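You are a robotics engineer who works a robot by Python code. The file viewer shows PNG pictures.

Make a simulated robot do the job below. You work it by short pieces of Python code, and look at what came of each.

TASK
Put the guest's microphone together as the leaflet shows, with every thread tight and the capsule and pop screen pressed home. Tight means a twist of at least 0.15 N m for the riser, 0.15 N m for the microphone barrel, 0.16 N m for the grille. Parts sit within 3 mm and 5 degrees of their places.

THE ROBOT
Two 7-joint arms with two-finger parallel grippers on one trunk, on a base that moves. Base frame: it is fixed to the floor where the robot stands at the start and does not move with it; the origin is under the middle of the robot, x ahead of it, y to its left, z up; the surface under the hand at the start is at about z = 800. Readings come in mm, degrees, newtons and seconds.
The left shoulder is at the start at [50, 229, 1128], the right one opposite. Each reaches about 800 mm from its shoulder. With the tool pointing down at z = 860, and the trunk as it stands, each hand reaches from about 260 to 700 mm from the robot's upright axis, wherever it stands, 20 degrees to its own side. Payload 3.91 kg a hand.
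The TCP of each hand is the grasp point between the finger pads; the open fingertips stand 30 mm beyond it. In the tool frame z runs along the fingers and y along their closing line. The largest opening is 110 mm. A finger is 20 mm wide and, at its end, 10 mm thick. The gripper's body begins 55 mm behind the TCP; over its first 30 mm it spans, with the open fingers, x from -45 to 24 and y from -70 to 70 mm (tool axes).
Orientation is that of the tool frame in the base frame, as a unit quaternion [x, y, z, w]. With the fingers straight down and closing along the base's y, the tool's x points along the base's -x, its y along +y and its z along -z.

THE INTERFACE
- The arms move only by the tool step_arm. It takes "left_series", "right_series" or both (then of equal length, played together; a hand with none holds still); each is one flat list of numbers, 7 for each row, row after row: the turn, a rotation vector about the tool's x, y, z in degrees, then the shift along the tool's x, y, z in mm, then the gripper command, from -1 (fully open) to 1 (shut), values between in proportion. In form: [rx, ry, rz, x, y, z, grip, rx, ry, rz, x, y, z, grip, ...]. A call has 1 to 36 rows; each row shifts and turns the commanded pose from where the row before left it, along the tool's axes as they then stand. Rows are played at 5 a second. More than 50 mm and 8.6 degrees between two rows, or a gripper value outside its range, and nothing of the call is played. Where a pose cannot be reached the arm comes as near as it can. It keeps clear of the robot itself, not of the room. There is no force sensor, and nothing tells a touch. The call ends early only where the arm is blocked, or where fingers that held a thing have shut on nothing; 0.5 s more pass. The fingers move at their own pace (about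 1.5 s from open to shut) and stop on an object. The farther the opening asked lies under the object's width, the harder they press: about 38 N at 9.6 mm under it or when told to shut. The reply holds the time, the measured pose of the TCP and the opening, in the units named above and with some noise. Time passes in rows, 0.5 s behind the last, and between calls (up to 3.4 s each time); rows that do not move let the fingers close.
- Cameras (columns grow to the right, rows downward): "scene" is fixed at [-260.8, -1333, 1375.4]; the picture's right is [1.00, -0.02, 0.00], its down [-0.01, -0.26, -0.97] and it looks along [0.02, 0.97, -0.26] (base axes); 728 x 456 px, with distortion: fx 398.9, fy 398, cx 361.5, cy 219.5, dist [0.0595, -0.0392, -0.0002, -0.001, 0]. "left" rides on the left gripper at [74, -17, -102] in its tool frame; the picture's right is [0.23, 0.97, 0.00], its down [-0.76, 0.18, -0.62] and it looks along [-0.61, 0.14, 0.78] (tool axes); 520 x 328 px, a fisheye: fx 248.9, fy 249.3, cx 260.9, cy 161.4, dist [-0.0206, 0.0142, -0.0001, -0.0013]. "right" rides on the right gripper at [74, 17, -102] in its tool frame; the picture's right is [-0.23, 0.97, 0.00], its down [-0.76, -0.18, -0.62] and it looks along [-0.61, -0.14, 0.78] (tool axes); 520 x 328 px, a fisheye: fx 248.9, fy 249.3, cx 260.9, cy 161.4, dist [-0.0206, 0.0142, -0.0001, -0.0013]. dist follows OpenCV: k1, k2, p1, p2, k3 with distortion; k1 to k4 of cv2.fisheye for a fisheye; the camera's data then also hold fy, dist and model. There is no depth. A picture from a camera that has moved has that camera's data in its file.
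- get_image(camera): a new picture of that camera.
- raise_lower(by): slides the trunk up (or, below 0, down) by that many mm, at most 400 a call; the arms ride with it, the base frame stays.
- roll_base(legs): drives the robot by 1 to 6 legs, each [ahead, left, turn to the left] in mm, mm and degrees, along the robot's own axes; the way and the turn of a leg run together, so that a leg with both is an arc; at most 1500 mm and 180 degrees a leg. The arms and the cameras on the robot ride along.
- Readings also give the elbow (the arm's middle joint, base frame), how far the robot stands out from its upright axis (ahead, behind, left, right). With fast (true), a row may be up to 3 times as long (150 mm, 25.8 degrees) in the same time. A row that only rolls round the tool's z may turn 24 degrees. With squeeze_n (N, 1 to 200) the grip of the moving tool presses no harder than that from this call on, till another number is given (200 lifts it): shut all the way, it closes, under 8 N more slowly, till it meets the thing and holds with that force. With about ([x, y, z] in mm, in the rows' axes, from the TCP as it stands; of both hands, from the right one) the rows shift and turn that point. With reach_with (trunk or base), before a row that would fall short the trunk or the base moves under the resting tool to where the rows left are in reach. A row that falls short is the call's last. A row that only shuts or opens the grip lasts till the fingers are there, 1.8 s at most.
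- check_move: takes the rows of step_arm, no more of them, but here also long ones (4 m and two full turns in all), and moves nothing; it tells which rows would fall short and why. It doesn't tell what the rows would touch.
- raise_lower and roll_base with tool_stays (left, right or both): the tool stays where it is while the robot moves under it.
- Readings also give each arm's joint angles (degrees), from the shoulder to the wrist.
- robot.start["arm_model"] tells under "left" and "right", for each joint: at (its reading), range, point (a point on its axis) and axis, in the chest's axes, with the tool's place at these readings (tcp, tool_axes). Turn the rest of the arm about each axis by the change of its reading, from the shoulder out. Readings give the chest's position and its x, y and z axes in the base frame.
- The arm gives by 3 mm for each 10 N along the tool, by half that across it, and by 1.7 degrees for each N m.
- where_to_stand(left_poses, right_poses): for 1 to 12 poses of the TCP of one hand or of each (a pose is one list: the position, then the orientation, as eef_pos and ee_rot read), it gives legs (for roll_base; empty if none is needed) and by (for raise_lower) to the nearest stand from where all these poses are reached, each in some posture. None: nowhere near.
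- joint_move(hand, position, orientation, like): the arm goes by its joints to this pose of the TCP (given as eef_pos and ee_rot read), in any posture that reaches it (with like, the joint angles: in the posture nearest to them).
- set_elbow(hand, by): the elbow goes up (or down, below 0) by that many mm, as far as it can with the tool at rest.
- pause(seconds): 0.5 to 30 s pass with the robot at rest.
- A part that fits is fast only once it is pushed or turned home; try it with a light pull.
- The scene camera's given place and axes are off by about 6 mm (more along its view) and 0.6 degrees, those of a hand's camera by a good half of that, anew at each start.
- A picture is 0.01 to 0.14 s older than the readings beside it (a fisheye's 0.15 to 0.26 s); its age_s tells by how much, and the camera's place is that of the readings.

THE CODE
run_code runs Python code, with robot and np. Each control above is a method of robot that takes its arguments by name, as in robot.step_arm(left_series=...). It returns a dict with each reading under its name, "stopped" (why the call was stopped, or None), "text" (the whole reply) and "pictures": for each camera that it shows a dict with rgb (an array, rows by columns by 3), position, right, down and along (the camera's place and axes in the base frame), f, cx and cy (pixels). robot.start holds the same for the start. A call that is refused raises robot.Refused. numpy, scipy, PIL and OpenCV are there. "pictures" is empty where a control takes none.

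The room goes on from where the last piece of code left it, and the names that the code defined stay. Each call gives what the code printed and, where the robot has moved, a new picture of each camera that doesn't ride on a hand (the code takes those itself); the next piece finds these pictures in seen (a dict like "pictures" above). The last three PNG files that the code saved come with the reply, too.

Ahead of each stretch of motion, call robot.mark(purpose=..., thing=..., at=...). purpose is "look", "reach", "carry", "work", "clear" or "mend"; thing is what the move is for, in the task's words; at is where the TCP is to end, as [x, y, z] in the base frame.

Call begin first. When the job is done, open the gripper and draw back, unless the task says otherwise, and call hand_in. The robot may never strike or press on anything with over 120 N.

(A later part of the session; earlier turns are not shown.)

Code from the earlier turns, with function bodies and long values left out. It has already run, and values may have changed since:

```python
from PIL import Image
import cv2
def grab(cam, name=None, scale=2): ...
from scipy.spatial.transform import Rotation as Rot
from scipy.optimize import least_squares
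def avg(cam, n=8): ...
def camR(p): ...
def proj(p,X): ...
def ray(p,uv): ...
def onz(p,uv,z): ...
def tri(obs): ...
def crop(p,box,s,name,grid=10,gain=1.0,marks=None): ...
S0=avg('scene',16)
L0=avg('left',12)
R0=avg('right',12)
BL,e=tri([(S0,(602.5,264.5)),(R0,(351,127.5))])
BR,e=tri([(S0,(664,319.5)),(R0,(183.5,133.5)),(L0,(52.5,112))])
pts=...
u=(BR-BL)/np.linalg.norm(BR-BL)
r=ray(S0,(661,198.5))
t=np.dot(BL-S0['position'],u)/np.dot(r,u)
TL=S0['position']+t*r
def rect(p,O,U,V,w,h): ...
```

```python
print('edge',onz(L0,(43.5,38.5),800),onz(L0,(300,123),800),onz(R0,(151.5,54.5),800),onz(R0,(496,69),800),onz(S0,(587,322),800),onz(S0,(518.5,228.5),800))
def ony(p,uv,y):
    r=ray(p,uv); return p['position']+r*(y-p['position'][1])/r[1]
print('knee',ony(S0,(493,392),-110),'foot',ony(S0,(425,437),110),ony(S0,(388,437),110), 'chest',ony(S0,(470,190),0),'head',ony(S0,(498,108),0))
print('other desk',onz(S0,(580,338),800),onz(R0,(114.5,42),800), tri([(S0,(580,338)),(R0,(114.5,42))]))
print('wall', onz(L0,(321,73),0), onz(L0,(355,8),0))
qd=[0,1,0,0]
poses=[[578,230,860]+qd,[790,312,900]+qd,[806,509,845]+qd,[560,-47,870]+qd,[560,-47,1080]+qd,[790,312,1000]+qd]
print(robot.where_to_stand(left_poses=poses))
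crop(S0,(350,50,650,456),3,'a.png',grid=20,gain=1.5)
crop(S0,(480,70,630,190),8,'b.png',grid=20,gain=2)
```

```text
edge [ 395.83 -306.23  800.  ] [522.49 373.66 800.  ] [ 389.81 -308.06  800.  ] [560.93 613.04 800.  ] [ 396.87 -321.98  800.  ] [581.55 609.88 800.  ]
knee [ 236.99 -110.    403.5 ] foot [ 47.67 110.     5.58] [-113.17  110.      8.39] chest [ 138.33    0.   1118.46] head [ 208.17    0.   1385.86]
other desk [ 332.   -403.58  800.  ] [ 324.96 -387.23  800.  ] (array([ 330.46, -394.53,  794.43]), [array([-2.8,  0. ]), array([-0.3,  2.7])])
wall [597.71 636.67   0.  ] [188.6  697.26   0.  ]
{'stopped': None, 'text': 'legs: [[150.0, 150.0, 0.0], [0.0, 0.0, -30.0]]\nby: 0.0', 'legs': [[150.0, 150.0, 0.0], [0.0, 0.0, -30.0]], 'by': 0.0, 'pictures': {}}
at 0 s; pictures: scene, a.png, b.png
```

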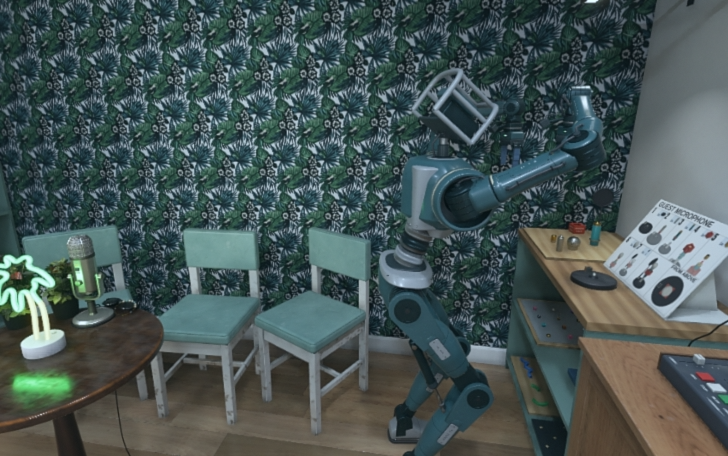

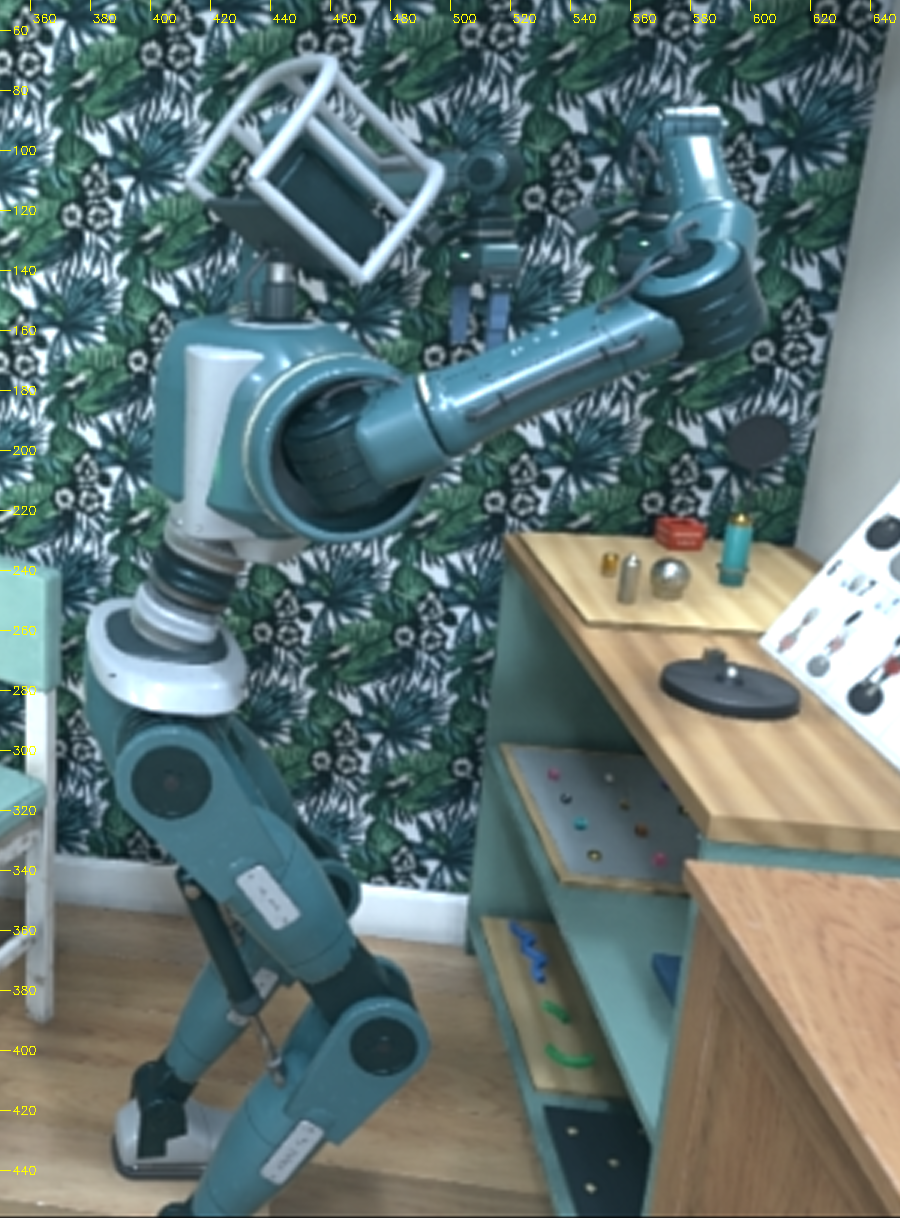

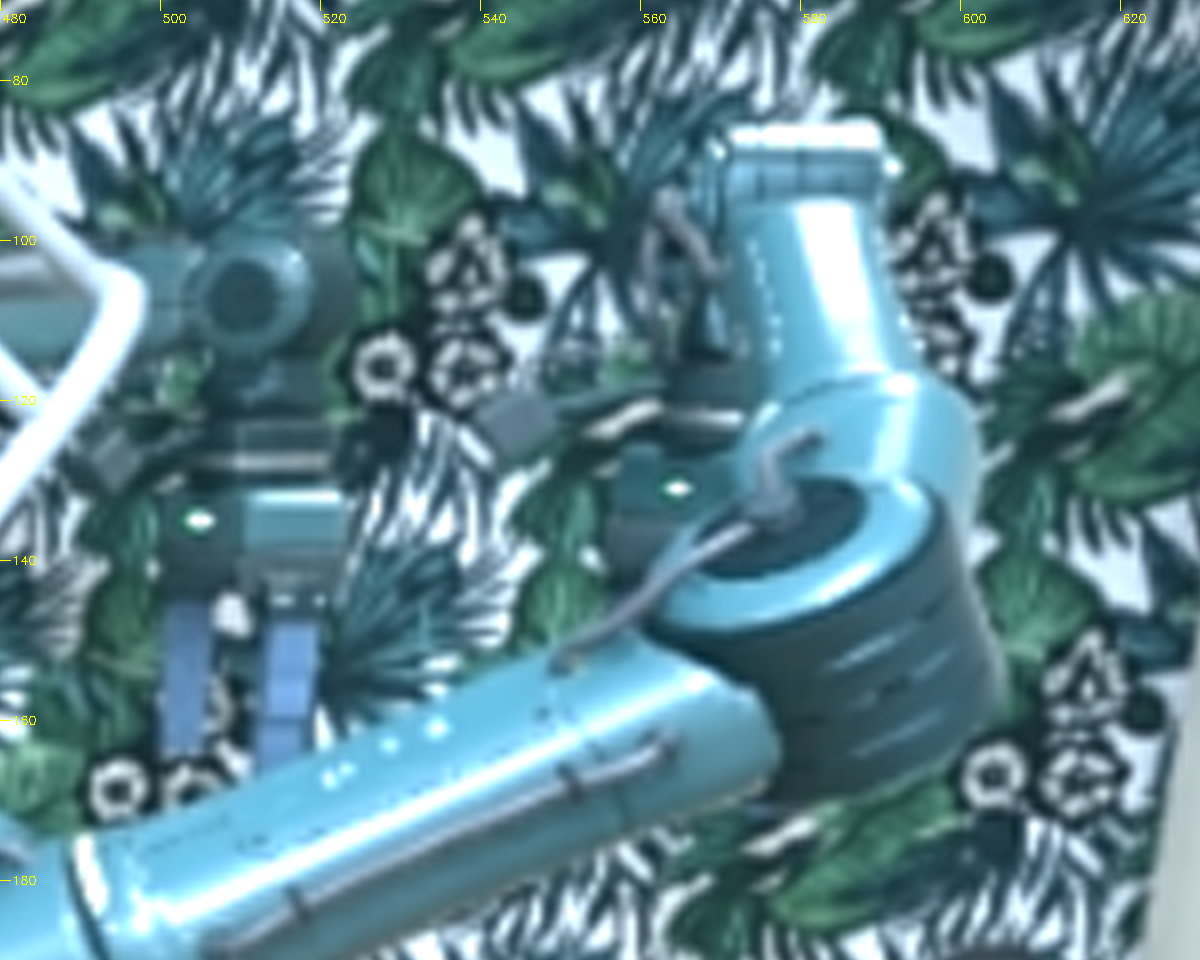

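```python
AM=robot.start['arm_model']
def fk(hand,q,chest_p,chest_R):
    m=AM[hand]; R=np.eye(3); t=np.zeros(3); pts=[]
    for i in range(7):
        p=np.array(m['point'][i]); a=np.array(m['axis'][i]); a=a/np.linalg.norm(a)
        pts.append(R@p+t)
        Ri=Rot.from_rotvec(a*np.radians(q[i]-m['at'][i])).as_matrix()
        t=R@(p-Ri@p)+t; R=R@Ri
    tcp=R@np.array(m['tcp'])+t; T=R@np.array(m['tool_axes']).T
    return chest_R@tcp+chest_p, chest_R@T, np.array(pts)@chest_R.T+chest_p
def Rz(d): return Rot.from_euler('z',d,degrees=True).as_matrix()
RD=np.diag([-1.,1,-1])
def down(yaw,pitch=0): # tool down, yawed; pitch>0 tips the fingers toward the heading 'yaw'
    return Rz(yaw)@Rot.from_euler('y',-pitch,degrees=True).as_matrix()@RD
def ik(hand,pos,R,q0,cp,cR,w=0.02):
    rg=np.array(AM[hand]['range'])
    def f(q):
        p,T,_=fk(hand,q,cp,cR)
        return np.r_[p-pos,Rot.from_matrix(T@R.T).as_rotvec()*300,w*(q-q0)]
    s=least_squares(f,np.clip(q0,rg[:,0]+1e-3,rg[:,1]-1e-3),bounds=(rg[:,0],rg[:,1]))
    return s.x,np.linalg.norm(s.fun[:6])
for j4 in (2,10,20,30,45,60):
    q=np.array(AM['left']['at']);q[3]=j4
    _,_,P=fk('left',q,np.zeros(3),np.eye(3)); print(j4,np.linalg.norm(P[5]-P[1]))
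print(fk('left',np.zeros(7),np.zeros(3),np.eye(3)))
r=robot.check_move(left_series=[0,0,0,-200,0,250,-1]); print(r)
r=robot.check_move(left_series=[0,0,0,-330,0,250,-1]); print(r)
r=robot.get_image(camera='left'); print(r['text'], r.keys())
print('chair',onz(S0,(317,433),0),onz(S0,(363,390),0),'wall',onz(S0,(490,366),0),onz(S0,(380,352),0))
```

```text
2 610.6118125854457
10 611.1690494576735
20 607.6805922558276
30 599.5685834469546
45 578.8760966124902
60 548.2821824977468
(array([  49.9 ,  228.96, -800.01]), array([[-1.,  0.,  0.],
       [ 0.,  1., -0.],
       [-0., -0., -1.]]), array([[  50.  ,  164.6 ,    0.  ],
       [  50.  ,  229.  ,    0.  ],
       [  50.02,  229.01,  -92.95],
       [  70.01,  229.04, -310.  ],
       [  49.96,  229.03, -405.97],
       [  49.87,  229.  , -610.01],
       [  49.85,  228.98, -665.01]]))
{'stopped': None, 'text': 'every row is in reach', 'every row is in reach': '', 'pictures': {}}
{'stopped': None, 'text': 'left hand would fall short: row 1 (row 1: joint 1, 2 at its end (1 is at the shoulder); short by 134.0 mm and 0.0 degrees; no clear posture reaches the last pose from here; it does with the base 100.0 mm ahead and 0.0 to the left; it does with the tool turned by [21.0, -21.0, 0.0] degrees about the base axes; with reach_with the robot looks for a place from which the rows are in reach)', 'left hand would fall short': 'row 1 (row 1: joint 1, 2 at its end (1 is at the shoulder); short by 134.0 mm and 0.0 degrees; no clear posture reaches the last pose from here; it does with the base 100.0 mm ahead and 0.0 to the left; it does with the tool turned by [21.0, -21.0, 0.0] degrees about the base axes; with reach_with the robot looks for a place from which the rows are in reach)', 'pictures': {}}
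taken dict_keys(['stopped', 'text', 'taken', 'pictures'])
chair [-423.46  148.78    0.  ] [-213.46  422.75    0.  ] wall [500.07 609.53   0.  ] [-104.4   751.78    0.  ]
at 0 s; pictures: scene
```

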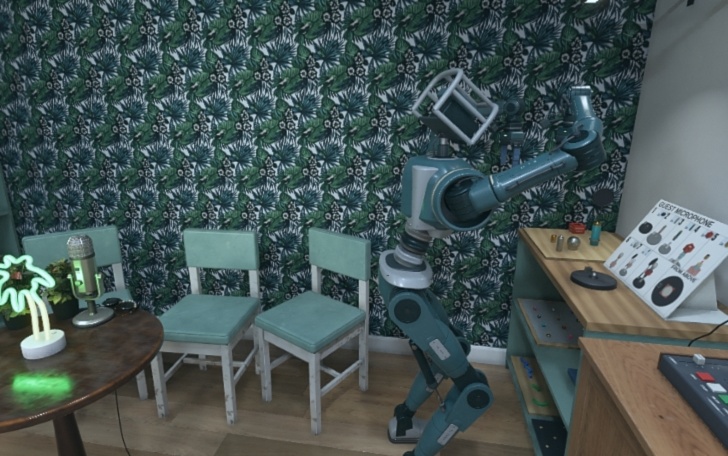

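```python
LAX=np.array([0.183,0.983,0]); NAX=np.array([0.983,-0.183,0])
def ik6(hand,pos,R,q0,cp,cR,j6):
    rg=np.array(AM[hand]['range']).copy(); rg[6]=[-400,400]
    def f(q):
        p,T,_=fk(hand,q,cp,cR)
        return np.r_[p-pos,Rot.from_matrix(T@R.T).as_rotvec()*300,0.3*(q[5]-j6),0.001*(q-q0)]
    s=least_squares(f,np.clip(q0,rg[:,0]+1e-3,rg[:,1]-1e-3),bounds=(rg[:,0],rg[:,1]))
    return s.x,np.linalg.norm(s.fun[:6])
keys={'riser':(578,230,865),'mic_lo':(560,-47,875),'mic_hi':(560,-47,1080),'barrel':(790,312,900),'flag':(806,509,845),'caps':(611,346,845),'pop':(855,433,1005),'pop_up':(855,433,1040)}
for st in [(170,110,-25,1127),(190,130,-15,1127),(190,110,-25,1200)]:
    cp=np.array([st[0],st[1],st[3]]);cR=Rz(st[2]);print(st,'desk dist',444-NAX@cp)
    for k,v in keys.items():
        for j6 in (85,105):
            q,e=ik6('left',np.array(v),down(-10),np.array([60,50,-70,70,-60,90,0.]),cp,cR,j6)
            _,_,P=fk('left',q,cp,cR)
            print(' ',k,np.round(q),round(e,1),np.round(P[3]),round(LAX@P[3]))
```

```text
(170, 110, -25, 1127) desk dist 297.02
  riser [  64.   75.  -78.  132. -104.   85. -107.] 0.0 [ 520.  523. 1086.] 610
  riser [  20.   61.  -27.  132. -113.  105. -114.] 0.0 [489. 509. 985.] 589
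  mic_lo [ 84.  19. -94.  99. -97.  85. -85.] 0.0 [ 617.  247. 1093.] 356
  mic_lo [  63.   16.  -69.   99. -115.  105.  -91.] 0.0 [589. 244. 995.] 348
  mic_hi [ 123.   17. -104.   94.  -59.   85.  -94.] 0.0 [ 576.  253. 1286.] 354
  mic_hi [101.  17. -77.  94. -78. 105. -86.] 0.0 [ 611.  238. 1188.] 346
  barrel [  86.   68.  -91.   84.  -91.   85. -149.] 0.0 [ 552.  494. 1116.] 586
  barrel [  46.   58.  -33.   84. -114.  105. -153.] 0.0 [ 545.  472. 1020.] 564
  flag [  43.   74.  -44.   61. -101.   85. -182.] 0.0 [ 507.  530. 1065.] 614
  flag [  29.   52.   10.   61. -141.  105. -194.] 0.0 [514. 475. 972.] 561
  caps [ 130.   97. -147.  125. -104.   79. -133.] 0.2 [ 433.  581. 1096.] 650
  caps [ 131.   98. -147.  125. -104.   79. -133.] 1.0 [ 432.  581. 1095.] 650
  pop [ 125.   59. -141.   53.  -64.   85. -180.] 0.0 [ 557.  468. 1212.] 562
  pop [  85.   63.  -65.   53. -105.  105. -178.] 0.0 [ 566.  475. 1122.] 570
  pop_up [ 130.   56. -147.   50.  -60.   88. -182.] 0.1 [ 555.  458. 1232.] 552
  pop_up [  99.   63.  -82.   50.  -97.  105. -178.] 0.0 [ 567.  472. 1155.] 568
(190, 130, -15, 1127) desk dist 281.02
  riser [  78.   56.  -91.  127. -103.   85. -103.] 0.0 [ 541.  527. 1085.] 617
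  riser [  45.   50.  -54.  127. -113.  105. -110.] 0.0 [510. 514. 985.] 599
  mic_lo [ 84.   2. -94.  87. -96.  85. -90.] 0.0 [ 594.  251. 1093.] 355
  mic_lo [  64.   -0.  -72.   87. -118.  105.  -96.] 0.0 [564. 246. 996.] 345
  mic_hi [ 121.    1. -101.   82.  -57.   85.  -98.] 0.0 [ 551.  253. 1285.] 350
  mic_hi [101.   0. -76.  82. -81. 105. -91.] 0.0 [ 586.  241. 1189.] 345
  barrel [  87.   51.  -93.   80.  -91.   85. -146.] 0.0 [ 560.  504. 1116.] 598
  barrel [  60.   44.  -47.   80. -116.  105. -151.] 0.0 [ 552.  482. 1021.] 575
  flag [  65.   62.  -67.   62. -101.   85. -177.] 0.0 [ 510.  556. 1065.] 640
  flag [  42.   44.   -9.   62. -141.  105. -189.] 0.0 [512. 501. 972.] 586
  caps [  49.   74.  -63.  123. -106.   85. -128.] 0.0 [ 453.  600. 1067.] 673
  caps [  15.   58.  -19.  123. -118.  105. -136.] 0.0 [425. 572. 966.] 640
  pop [ 115.   45. -130.   50.  -63.   85. -177.] 0.0 [ 559.  483. 1212.] 577
  pop [  87.   48.  -66.   50. -106.  105. -175.] 0.0 [ 569.  490. 1123.] 586
  pop_up [ 122.   40. -144.   47.  -51.   85. -181.] 0.0 [ 556.  465. 1243.] 559
  pop_up [  96.   47.  -78.   47.  -98.  105. -175.] 0.0 [ 569.  487. 1155.] 583
(190, 110, -25, 1200) desk dist 277.36
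  riser [  28.   68.  -54.  130. -120.   85. -109.] 0.0 [ 516.  522. 1091.] 608
  riser [   1.   49.  -18.  130. -132.  105. -123.] 0.0 [449. 494. 990.] 567
  mic_lo [  70.   18.  -91.   97. -110.   85.  -85.] 0.0 [ 621.  246. 1098.] 355
  mic_lo [  48.   13.  -65.   97. -131.  105.  -96.] 0.0 [ 564.  247. 1000.] 346
  mic_hi [108.  18. -98. 101. -74.  85. -84.] 0.0 [ 625.  246. 1290.] 356
  mic_hi [ 87.  17. -74. 101. -89. 105. -81.] 0.0 [ 636.  233. 1192.] 346
  barrel [  52.   66.  -59.   87. -104.   85. -148.] 0.0 [ 555.  497. 1121.] 591
  barrel [  28.   48.  -14.   87. -129.  105. -158.] 0.0 [ 534.  455. 1024.] 545
  flag [  19.   63.  -13.   61. -116.   85. -185.] 0.0 [ 507.  517. 1070.] 601
  flag [  25.   37.   30.   61. -164.  102. -206.] 0.1 [521. 424. 989.] 512
  caps [ -27.   64.    7.  123. -122.   85. -139.] 0.0 [ 411.  568. 1072.] 634
  caps [ -19.   40.   15.  123. -136.  105. -155.] 0.0 [363. 504. 971.] 562
  pop [ 102.   70. -108.   63.  -83.   85. -173.] 0.0 [ 563.  503. 1219.] 597
  pop [  54.   63.  -31.   63. -116.  105. -176.] 0.0 [ 567.  486. 1126.] 581
  pop_up [ 118.   68. -127.   63.  -76.   85. -174.] 0.0 [ 562.  499. 1251.] 593
  pop_up [  67.   66.  -46.   63. -109.  105. -174.] 0.0 [ 569.  493. 1158.] 589
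at 0 s; pictures: none, as the robot has not moved
```

```python
st=robot.start
def pose_of(r,hand): return np.array(r[hand+'_eef_pos'],float), Rot.from_quat(r[hand+'_ee_rot']).as_matrix()
for hand,P,nm in (('left',L0,'a.png'),('right',R0,'b.png')):
    t=np.array(AM[hand]['tcp'])+np.array(st['chest position']); R=np.array(AM[hand]['tool_axes']).T
    print(hand,R.T@(P['position']-t), np.round(camR(P)@R,4).tolist())
    mk=[]
    for sy in (-1,1):
        for z in np.arange(-55,31,1.): 
            for sx in (-10,10): mk.append(t+R@np.array([sx,sy*55,z]))
        for x in np.arange(-10,10,1.): mk+= [t+R@np.array([x,sy*55,30]),t+R@np.array([x,sy*65,30]),t+R@np.array([x,sy*55,0])]
    crop(P,(70,70,450,240),4,nm,grid=20,gain=1.8,marks=[proj(P,np.array(mk))])
for i in range(4):
    p=robot.get_image(camera='left')['pictures']['left']; print(p['position'],p['along'].tolist(),p['right'].tolist())
```

```text
left [  73.97  -17.4  -103.14] [[0.2274, 0.9738, -0.0001], [-0.7616, 0.1778, -0.6232], [-0.6069, 0.1418, 0.782]]
right [  75.9    18.62 -103.3 ] [[-0.2271, 0.9739, 0.0002], [-0.7624, -0.1777, -0.6222], [-0.6059, -0.1414, 0.7829]]
[ 267.7  221.1 1296.5] [0.6071, 0.1426, -0.7817] [-0.2286, 0.9736, 0.0001]
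[ 267.7  221.1 1296.5] [0.6071, 0.1426, -0.7817] [-0.2286, 0.9736, 0.0001]
[ 267.7  221.1 1296.5] [0.6071, 0.1426, -0.7817] [-0.2286, 0.9736, 0.0001]
[ 267.7  221.1 1296.5] [0.6071, 0.1426, -0.7817] [-0.2286, 0.9736, 0.0001]
at 0 s; pictures: a.png, b.png
```

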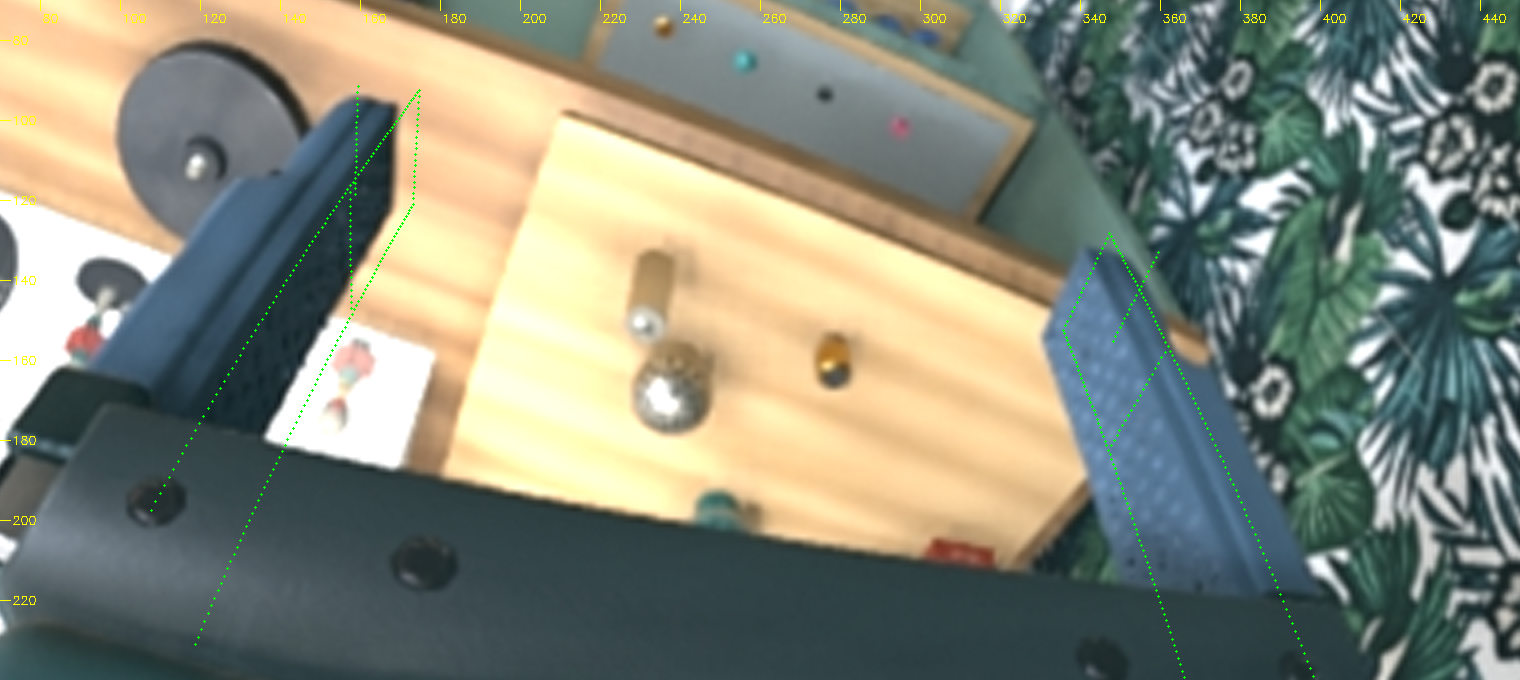

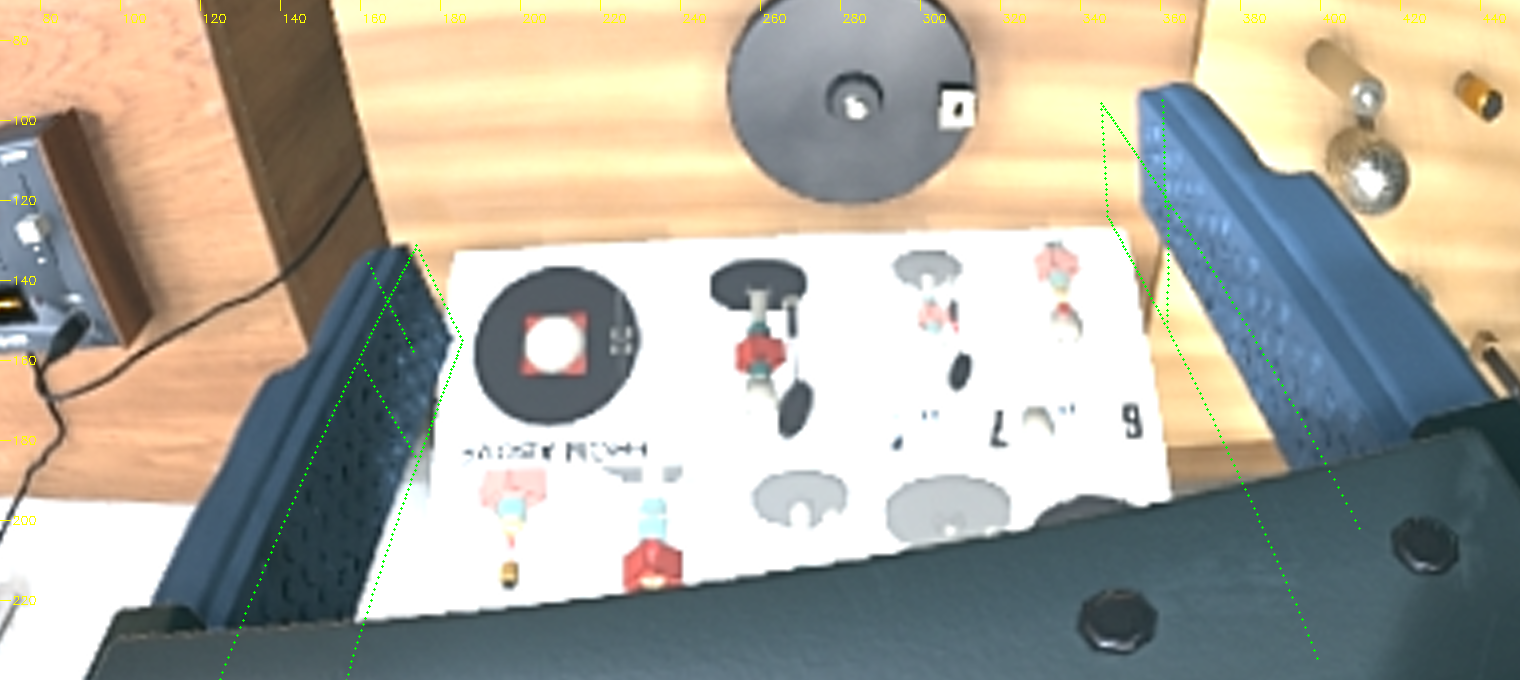

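```python
LOG=[]
def show(r):
    global last
    last=r; LOG.append({k:v for k,v in r.items() if k!='pictures'})
    print('t',r.get('t'),'stopped',r['stopped'])
    for h in ('left','right'):
        p,R=pose_of(r,h); E=Rot.from_matrix(R@RD).as_euler('ZYX',degrees=True)
        print(h,p,'ypr',E,'open',r[h+'_opening'],'q',r[h+'_joint angles'],'elb',r[h+'_elbow'])
    print('base',r['robot x, y, heading'],'chest',r['chest position'])
    extra=[k for k in r if k not in robot.start]
    if extra: print({k:r[k] for k in extra})
def quat(R): return Rot.from_matrix(R).as_quat().tolist()
a=robot.get_image(camera='left')['pictures']['left']['rgb'].astype(float);b=robot.get_image(camera='left')['pictures']['left']['rgb'].astype(float);print('noise',np.std(a-b))
q,e=ik6('left',np.array([347,260,1000]),down(98),np.array([60,50,-70,70,-60,90,0.]),np.array([0,0,1127.]),np.eye(3),92);print(q,e)
robot.mark(purpose='reach',thing='riser',at=[347,260,1000])
r=robot.joint_move(hand='left',position=[347,260,1000],orientation=quat(down(98)),like=q.tolist())
show(r); print(r['text'])
```

```text
noise 2.7586803806019162
[ 112.36   67.55 -101.73  127.66  -77.84   92.    -22.56] 4.507461665254289e-05
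t 5.4 stopped None
left [ 346.1  259.4 1000.3] ypr [98.19 -0.08 -0.09] open 109.9 q [107.1, 67.9, -95.8, 127.7, -78.9, 94.1, -21.9] elb [180.5, 510.2, 1164.5]
right [ 411.9  -61.7 1221.1] ypr [-0.11  0.    0.  ] open 109.8 q [118.9, 19.0, -76.3, 81.2, -64.0, 115.2, -108.5] elb [312.7, -307.4, 1276.4]
base [-1.7, -3.6, -0.0] chest [0.1, -0.1, 1126.4]
t: 5.4
left_eef_pos: [346.1, 259.4, 1000.3]
left_ee_rot: [0.756, -0.655, 0.0, -0.001]
left_opening: 109.9
left_joint angles: [107.1, 67.9, -95.8, 127.7, -78.9, 94.1, -21.9]
left_elbow: [180.5, 510.2, 1164.5]
right_eef_pos: [411.9, -61.7, 1221.1]
right_ee_rot: [0.001, 1.0, 0.0, 0.0]
right_opening: 109.8
right_joint angles: [118.9, 19.0, -76.3, 81.2, -64.0, 115.2, -108.5]
right_elbow: [312.7, -307.4, 1276.4]
trunk travel left (down, up): [-348.0, 155.0]
robot x, y, heading: [-1.7, -3.6, -0.0]
stands out: [457.0, 295.0, 571.0, 379.0]
chest position: [0.1, -0.1, 1126.4]
chest axes: [[1.0, 0.0, 0.0], [0.0, 1.0, 0.0], [0.0, 0.0, 1.0]]
at 5 s; pictures: scene
```

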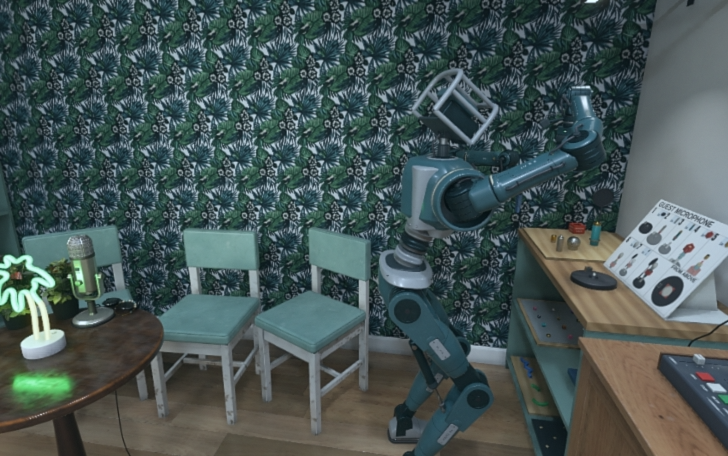

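```python
V={}
def snap(name,cam,n=6):
    p=avg(cam,n); p['cam']=cam
    if cam!='scene':
        p['t'],p['R']=pose_of(last,cam); p['open']=last[cam+'_opening']
    V[name]=p; return p
for nm,P,cam in (('S0',S0,'scene'),('L0',L0,'left'),('R0',R0,'right')):
    P['cam']=cam; V[nm]=P
    if cam!='scene': P['t'],P['R']=pose_of(robot.start,cam); P['open']=110
p=snap('L1','left'); print(p['R'].T@(p['position']-p['t']),np.round(camR(p)@p['R'],4).tolist())
crop(p,(0,0,520,230),3,'a.png',grid=20)
robot.mark(purpose='reach',thing='riser',at=[590,225,1040])
show(robot.raise_lower(by=40))
show(robot.roll_base(legs=[[165,112,-18]]))
p=snap('L2','left'); print(p['R'].T@(p['position']-p['t']),np.round(camR(p)@p['R'],4).tolist())
crop(p,(0,0,520,230),3,'b.png',grid=20)
p=snap('R2','right'); print(p['R'].T@(p['position']-p['t']),np.round(camR(p)@p['R'],4).tolist())
crop(p,(0,0,520,230),3,'c.png',grid=20)
```

```text
[  72.26  -16.71 -102.47] [[0.229, 0.9734, -0.0003], [-0.7605, 0.1787, -0.6243], [-0.6077, 0.1431, 0.7812]]
t 6.5 stopped None
left [ 346.1  261.4 1039.6] ypr [98.28  0.    0.  ] open 109.9 q [108.7, 67.8, -97.8, 127.7, -78.6, 93.3, -22.0] elb [178.4, 510.3, 1211.1]
right [ 411.7  -62.2 1259.5] ypr [-0.11  0.    0.  ] open 109.8 q [118.9, 19.1, -76.5, 81.3, -63.9, 115.0, -108.5] elb [311.4, -314.2, 1316.6]
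base [-1.7, -3.6, -0.0] chest [0.2, -1.8, 1167.3]
t 12.4 stopped stopped in leg 1: the robot was blocked (the scanner: something stands in the base's way); the commanded pose is now the measured one
left [ 568.1  225.4 1040.4] ypr [81.81  0.    0.  ] open 109.9 q [108.8, 67.8, -97.7, 127.7, -78.5, 93.4, -22.0] elb [474.4, 510.0, 1206.9]
right [ 537.9 -102.6 1261.7] ypr [-16.33   0.11  -0.02] open 109.8 q [119.0, 19.0, -76.5, 81.3, -63.9, 115.0, -108.5] elb [371.8, -317.3, 1317.3]
base [162.8, 71.7, -16.4] chest [161.6, 73.8, 1167.1]
{'stopped in leg 1': "the robot was blocked (the scanner: something stands in the base's way); the commanded pose is now the measured one"}
[  75.94  -16.38 -100.6 ] [[0.2279, 0.9737, 0.0002], [-0.7616, 0.1784, -0.623], [-0.6067, 0.1418, 0.7822]]
[  75.88   16.78 -101.95] [[-0.2296, 0.9733, -0.0019], [-0.7595, -0.1804, -0.625], [-0.6087, -0.1421, 0.7806]]
at 12 s; pictures: scene, a.png, b.png, c.png
```

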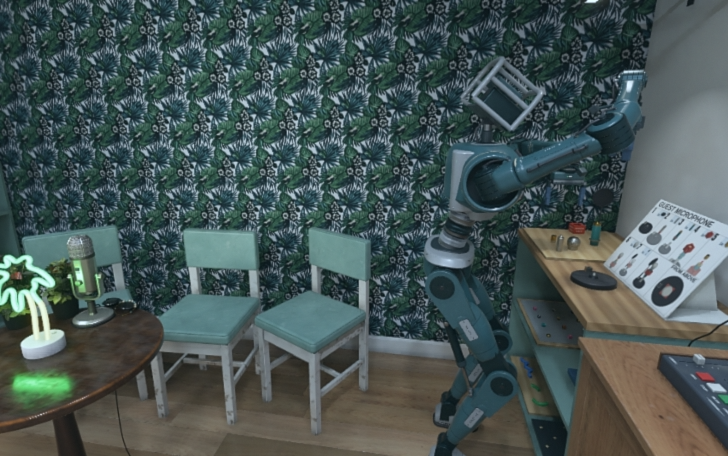

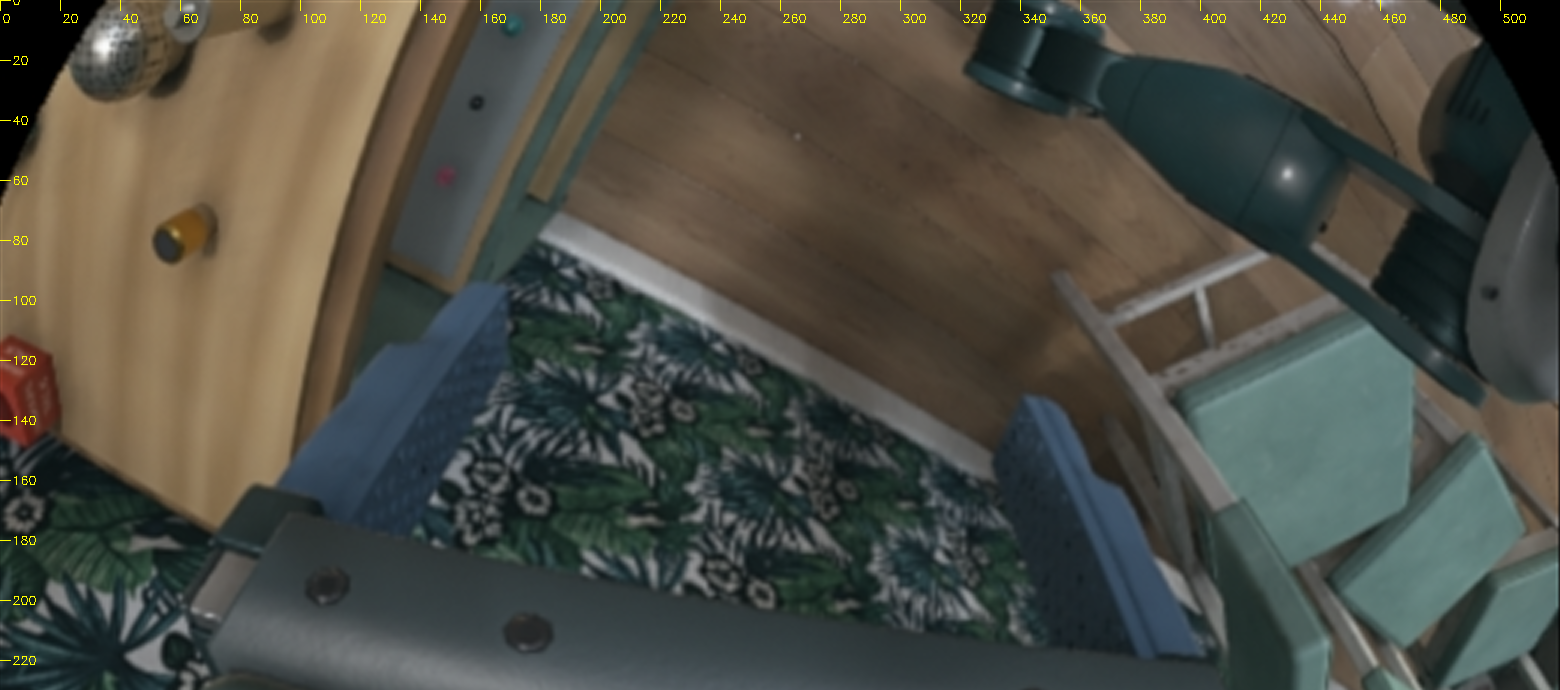

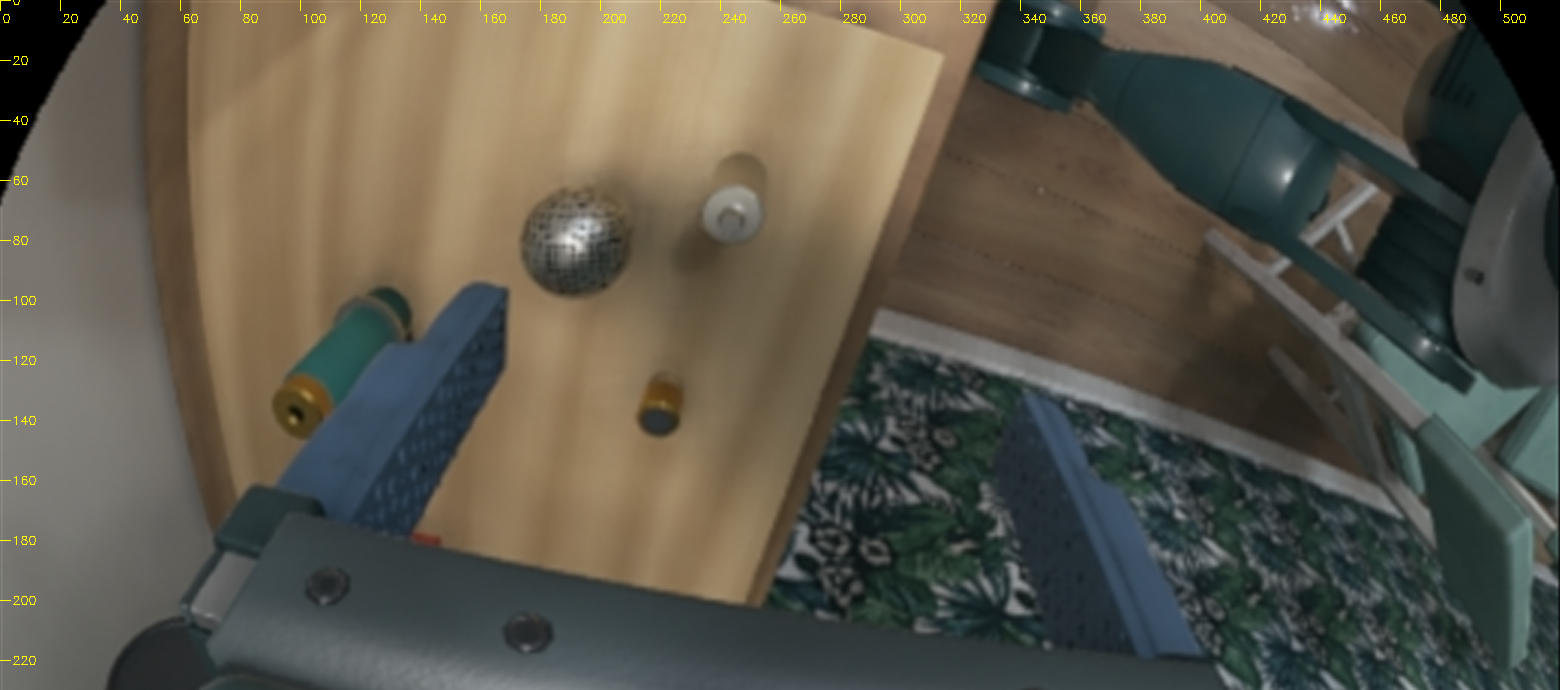

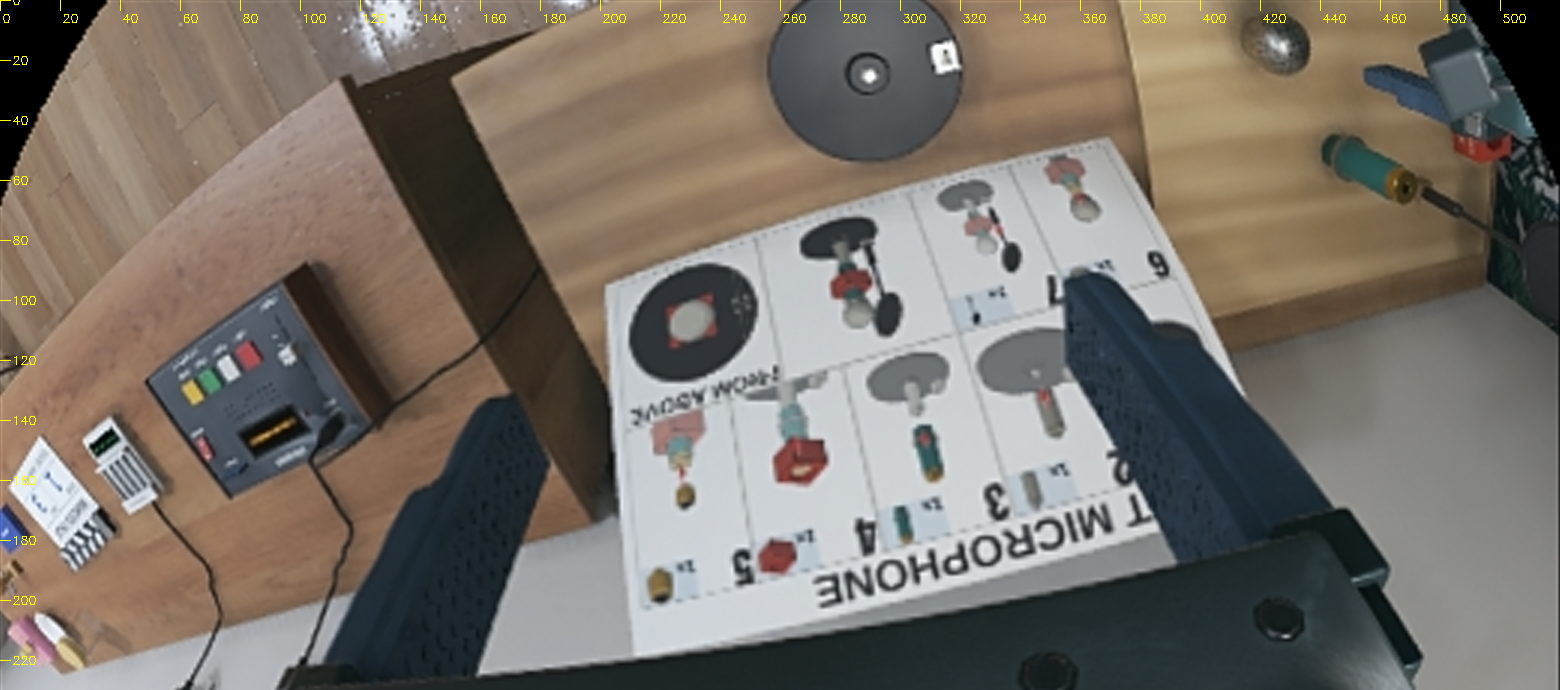

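```python
crop(V['L2'],(165,40,270,155),10,'a.png',gain=1.3)
crop(V['L2'],(80,85,150,155),12,'b.png',gain=1.5)
Image.fromarray(rect(V['R2'],TL,BR-BL,(BL-TL)*1.05,1400,1050)).save('c.png')
```

```text
at 12 s; pictures: a.png, b.png, c.png
```

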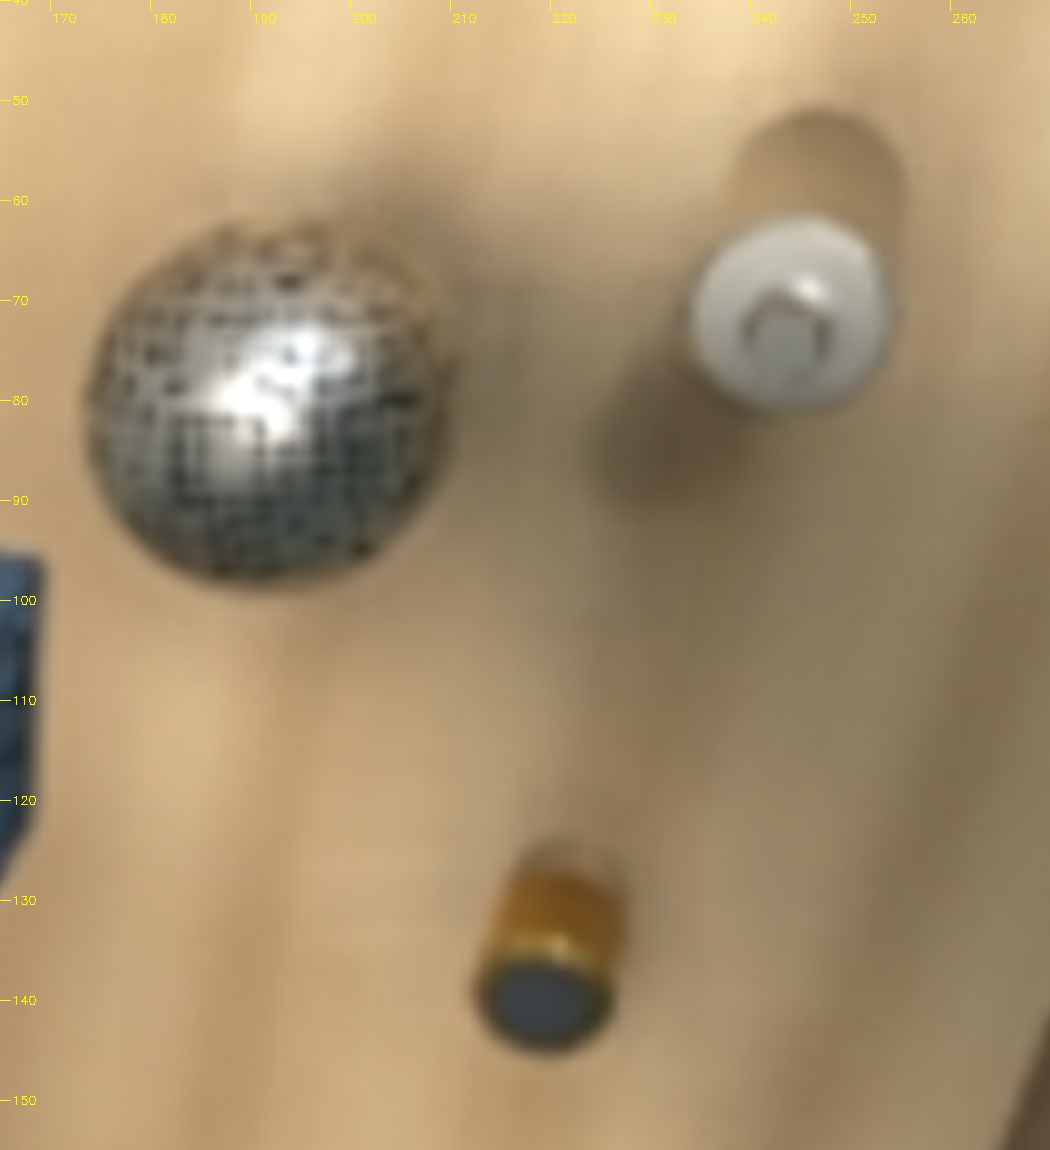

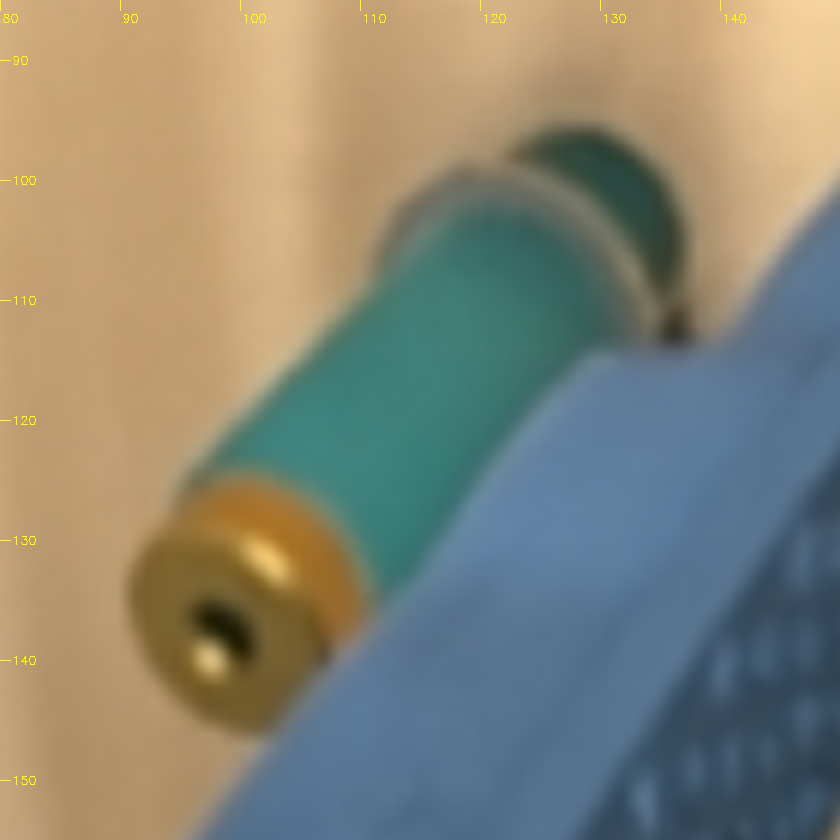

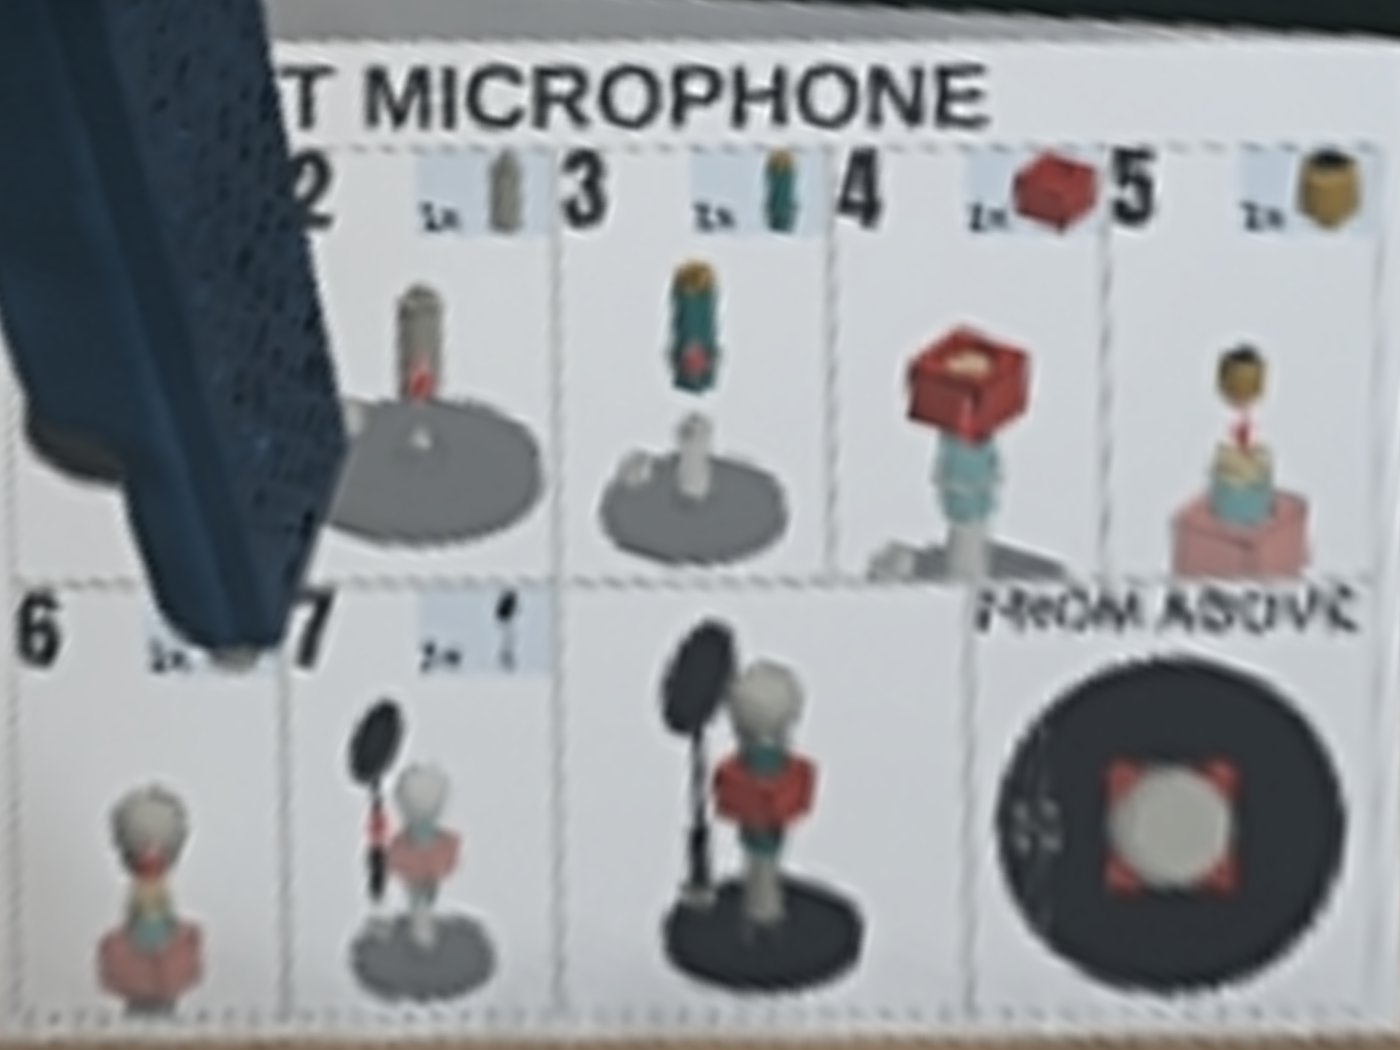

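```python
def mosaic(items,name,cols=3,s=10,gain=1.5):
    ims=[]
    for it in items:
        v,c,h=it[:3]; mk=it[3] if len(it)>3 else None
        im=crop(V[v],(c[0]-h,c[1]-h,c[0]+h,c[1]+h),200/h,None,grid=5 if h<=15 else (10 if h<=40 else 20),gain=gain,marks=mk)
        im=cv2.resize(im,(400,400)); cv2.putText(im,v,(340,390),0,0.6,(255,255,255),1); ims.append(im)
    while len(ims)%cols: ims.append(np.zeros_like(ims[0]))
    Image.fromarray(np.vstack([np.hstack(ims[i:i+cols]) for i in range(0,len(ims),cols)])).save(name)
mosaic([('L2',(165,110),20),('L0',(340,145),20),('R0',(360,105),20),('R2',(175,145),20),('L0',(120,110),10),('R2',(290,25),10),('R0',(285,95),10),('S0',(595,275),10)],'a.png',4)
mosaic([('L0',(230,150),10),('L0',(280,160),10),('L0',(210,100),10),('L2',(315,20),10),('R0',(410,95),10),('R0',(440,95),10),('R0',(375,55),10),('S0',(545,255),10),('L1',(60,80),20),('L1',(50,20),30),('S0',(555,240),15),('R2',(465,60),10)],'b.png',4)
mosaic([('L0',(180,160),10),('L0',(55,110),10),('L0',(45,40),10),('R2',(370,45),10),('R2',(200,95),10),('R2',(150,25),10),('R0',(150,55),10),('S0',(585,320),10),('R0',(350,130),10),('R0',(185,135),10),('R2',(315,20),10),('S0',(590,270),10)],'c.png',4,gain=1.1)
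```

```text
at 12 s; pictures: a.png, b.png, c.png
```

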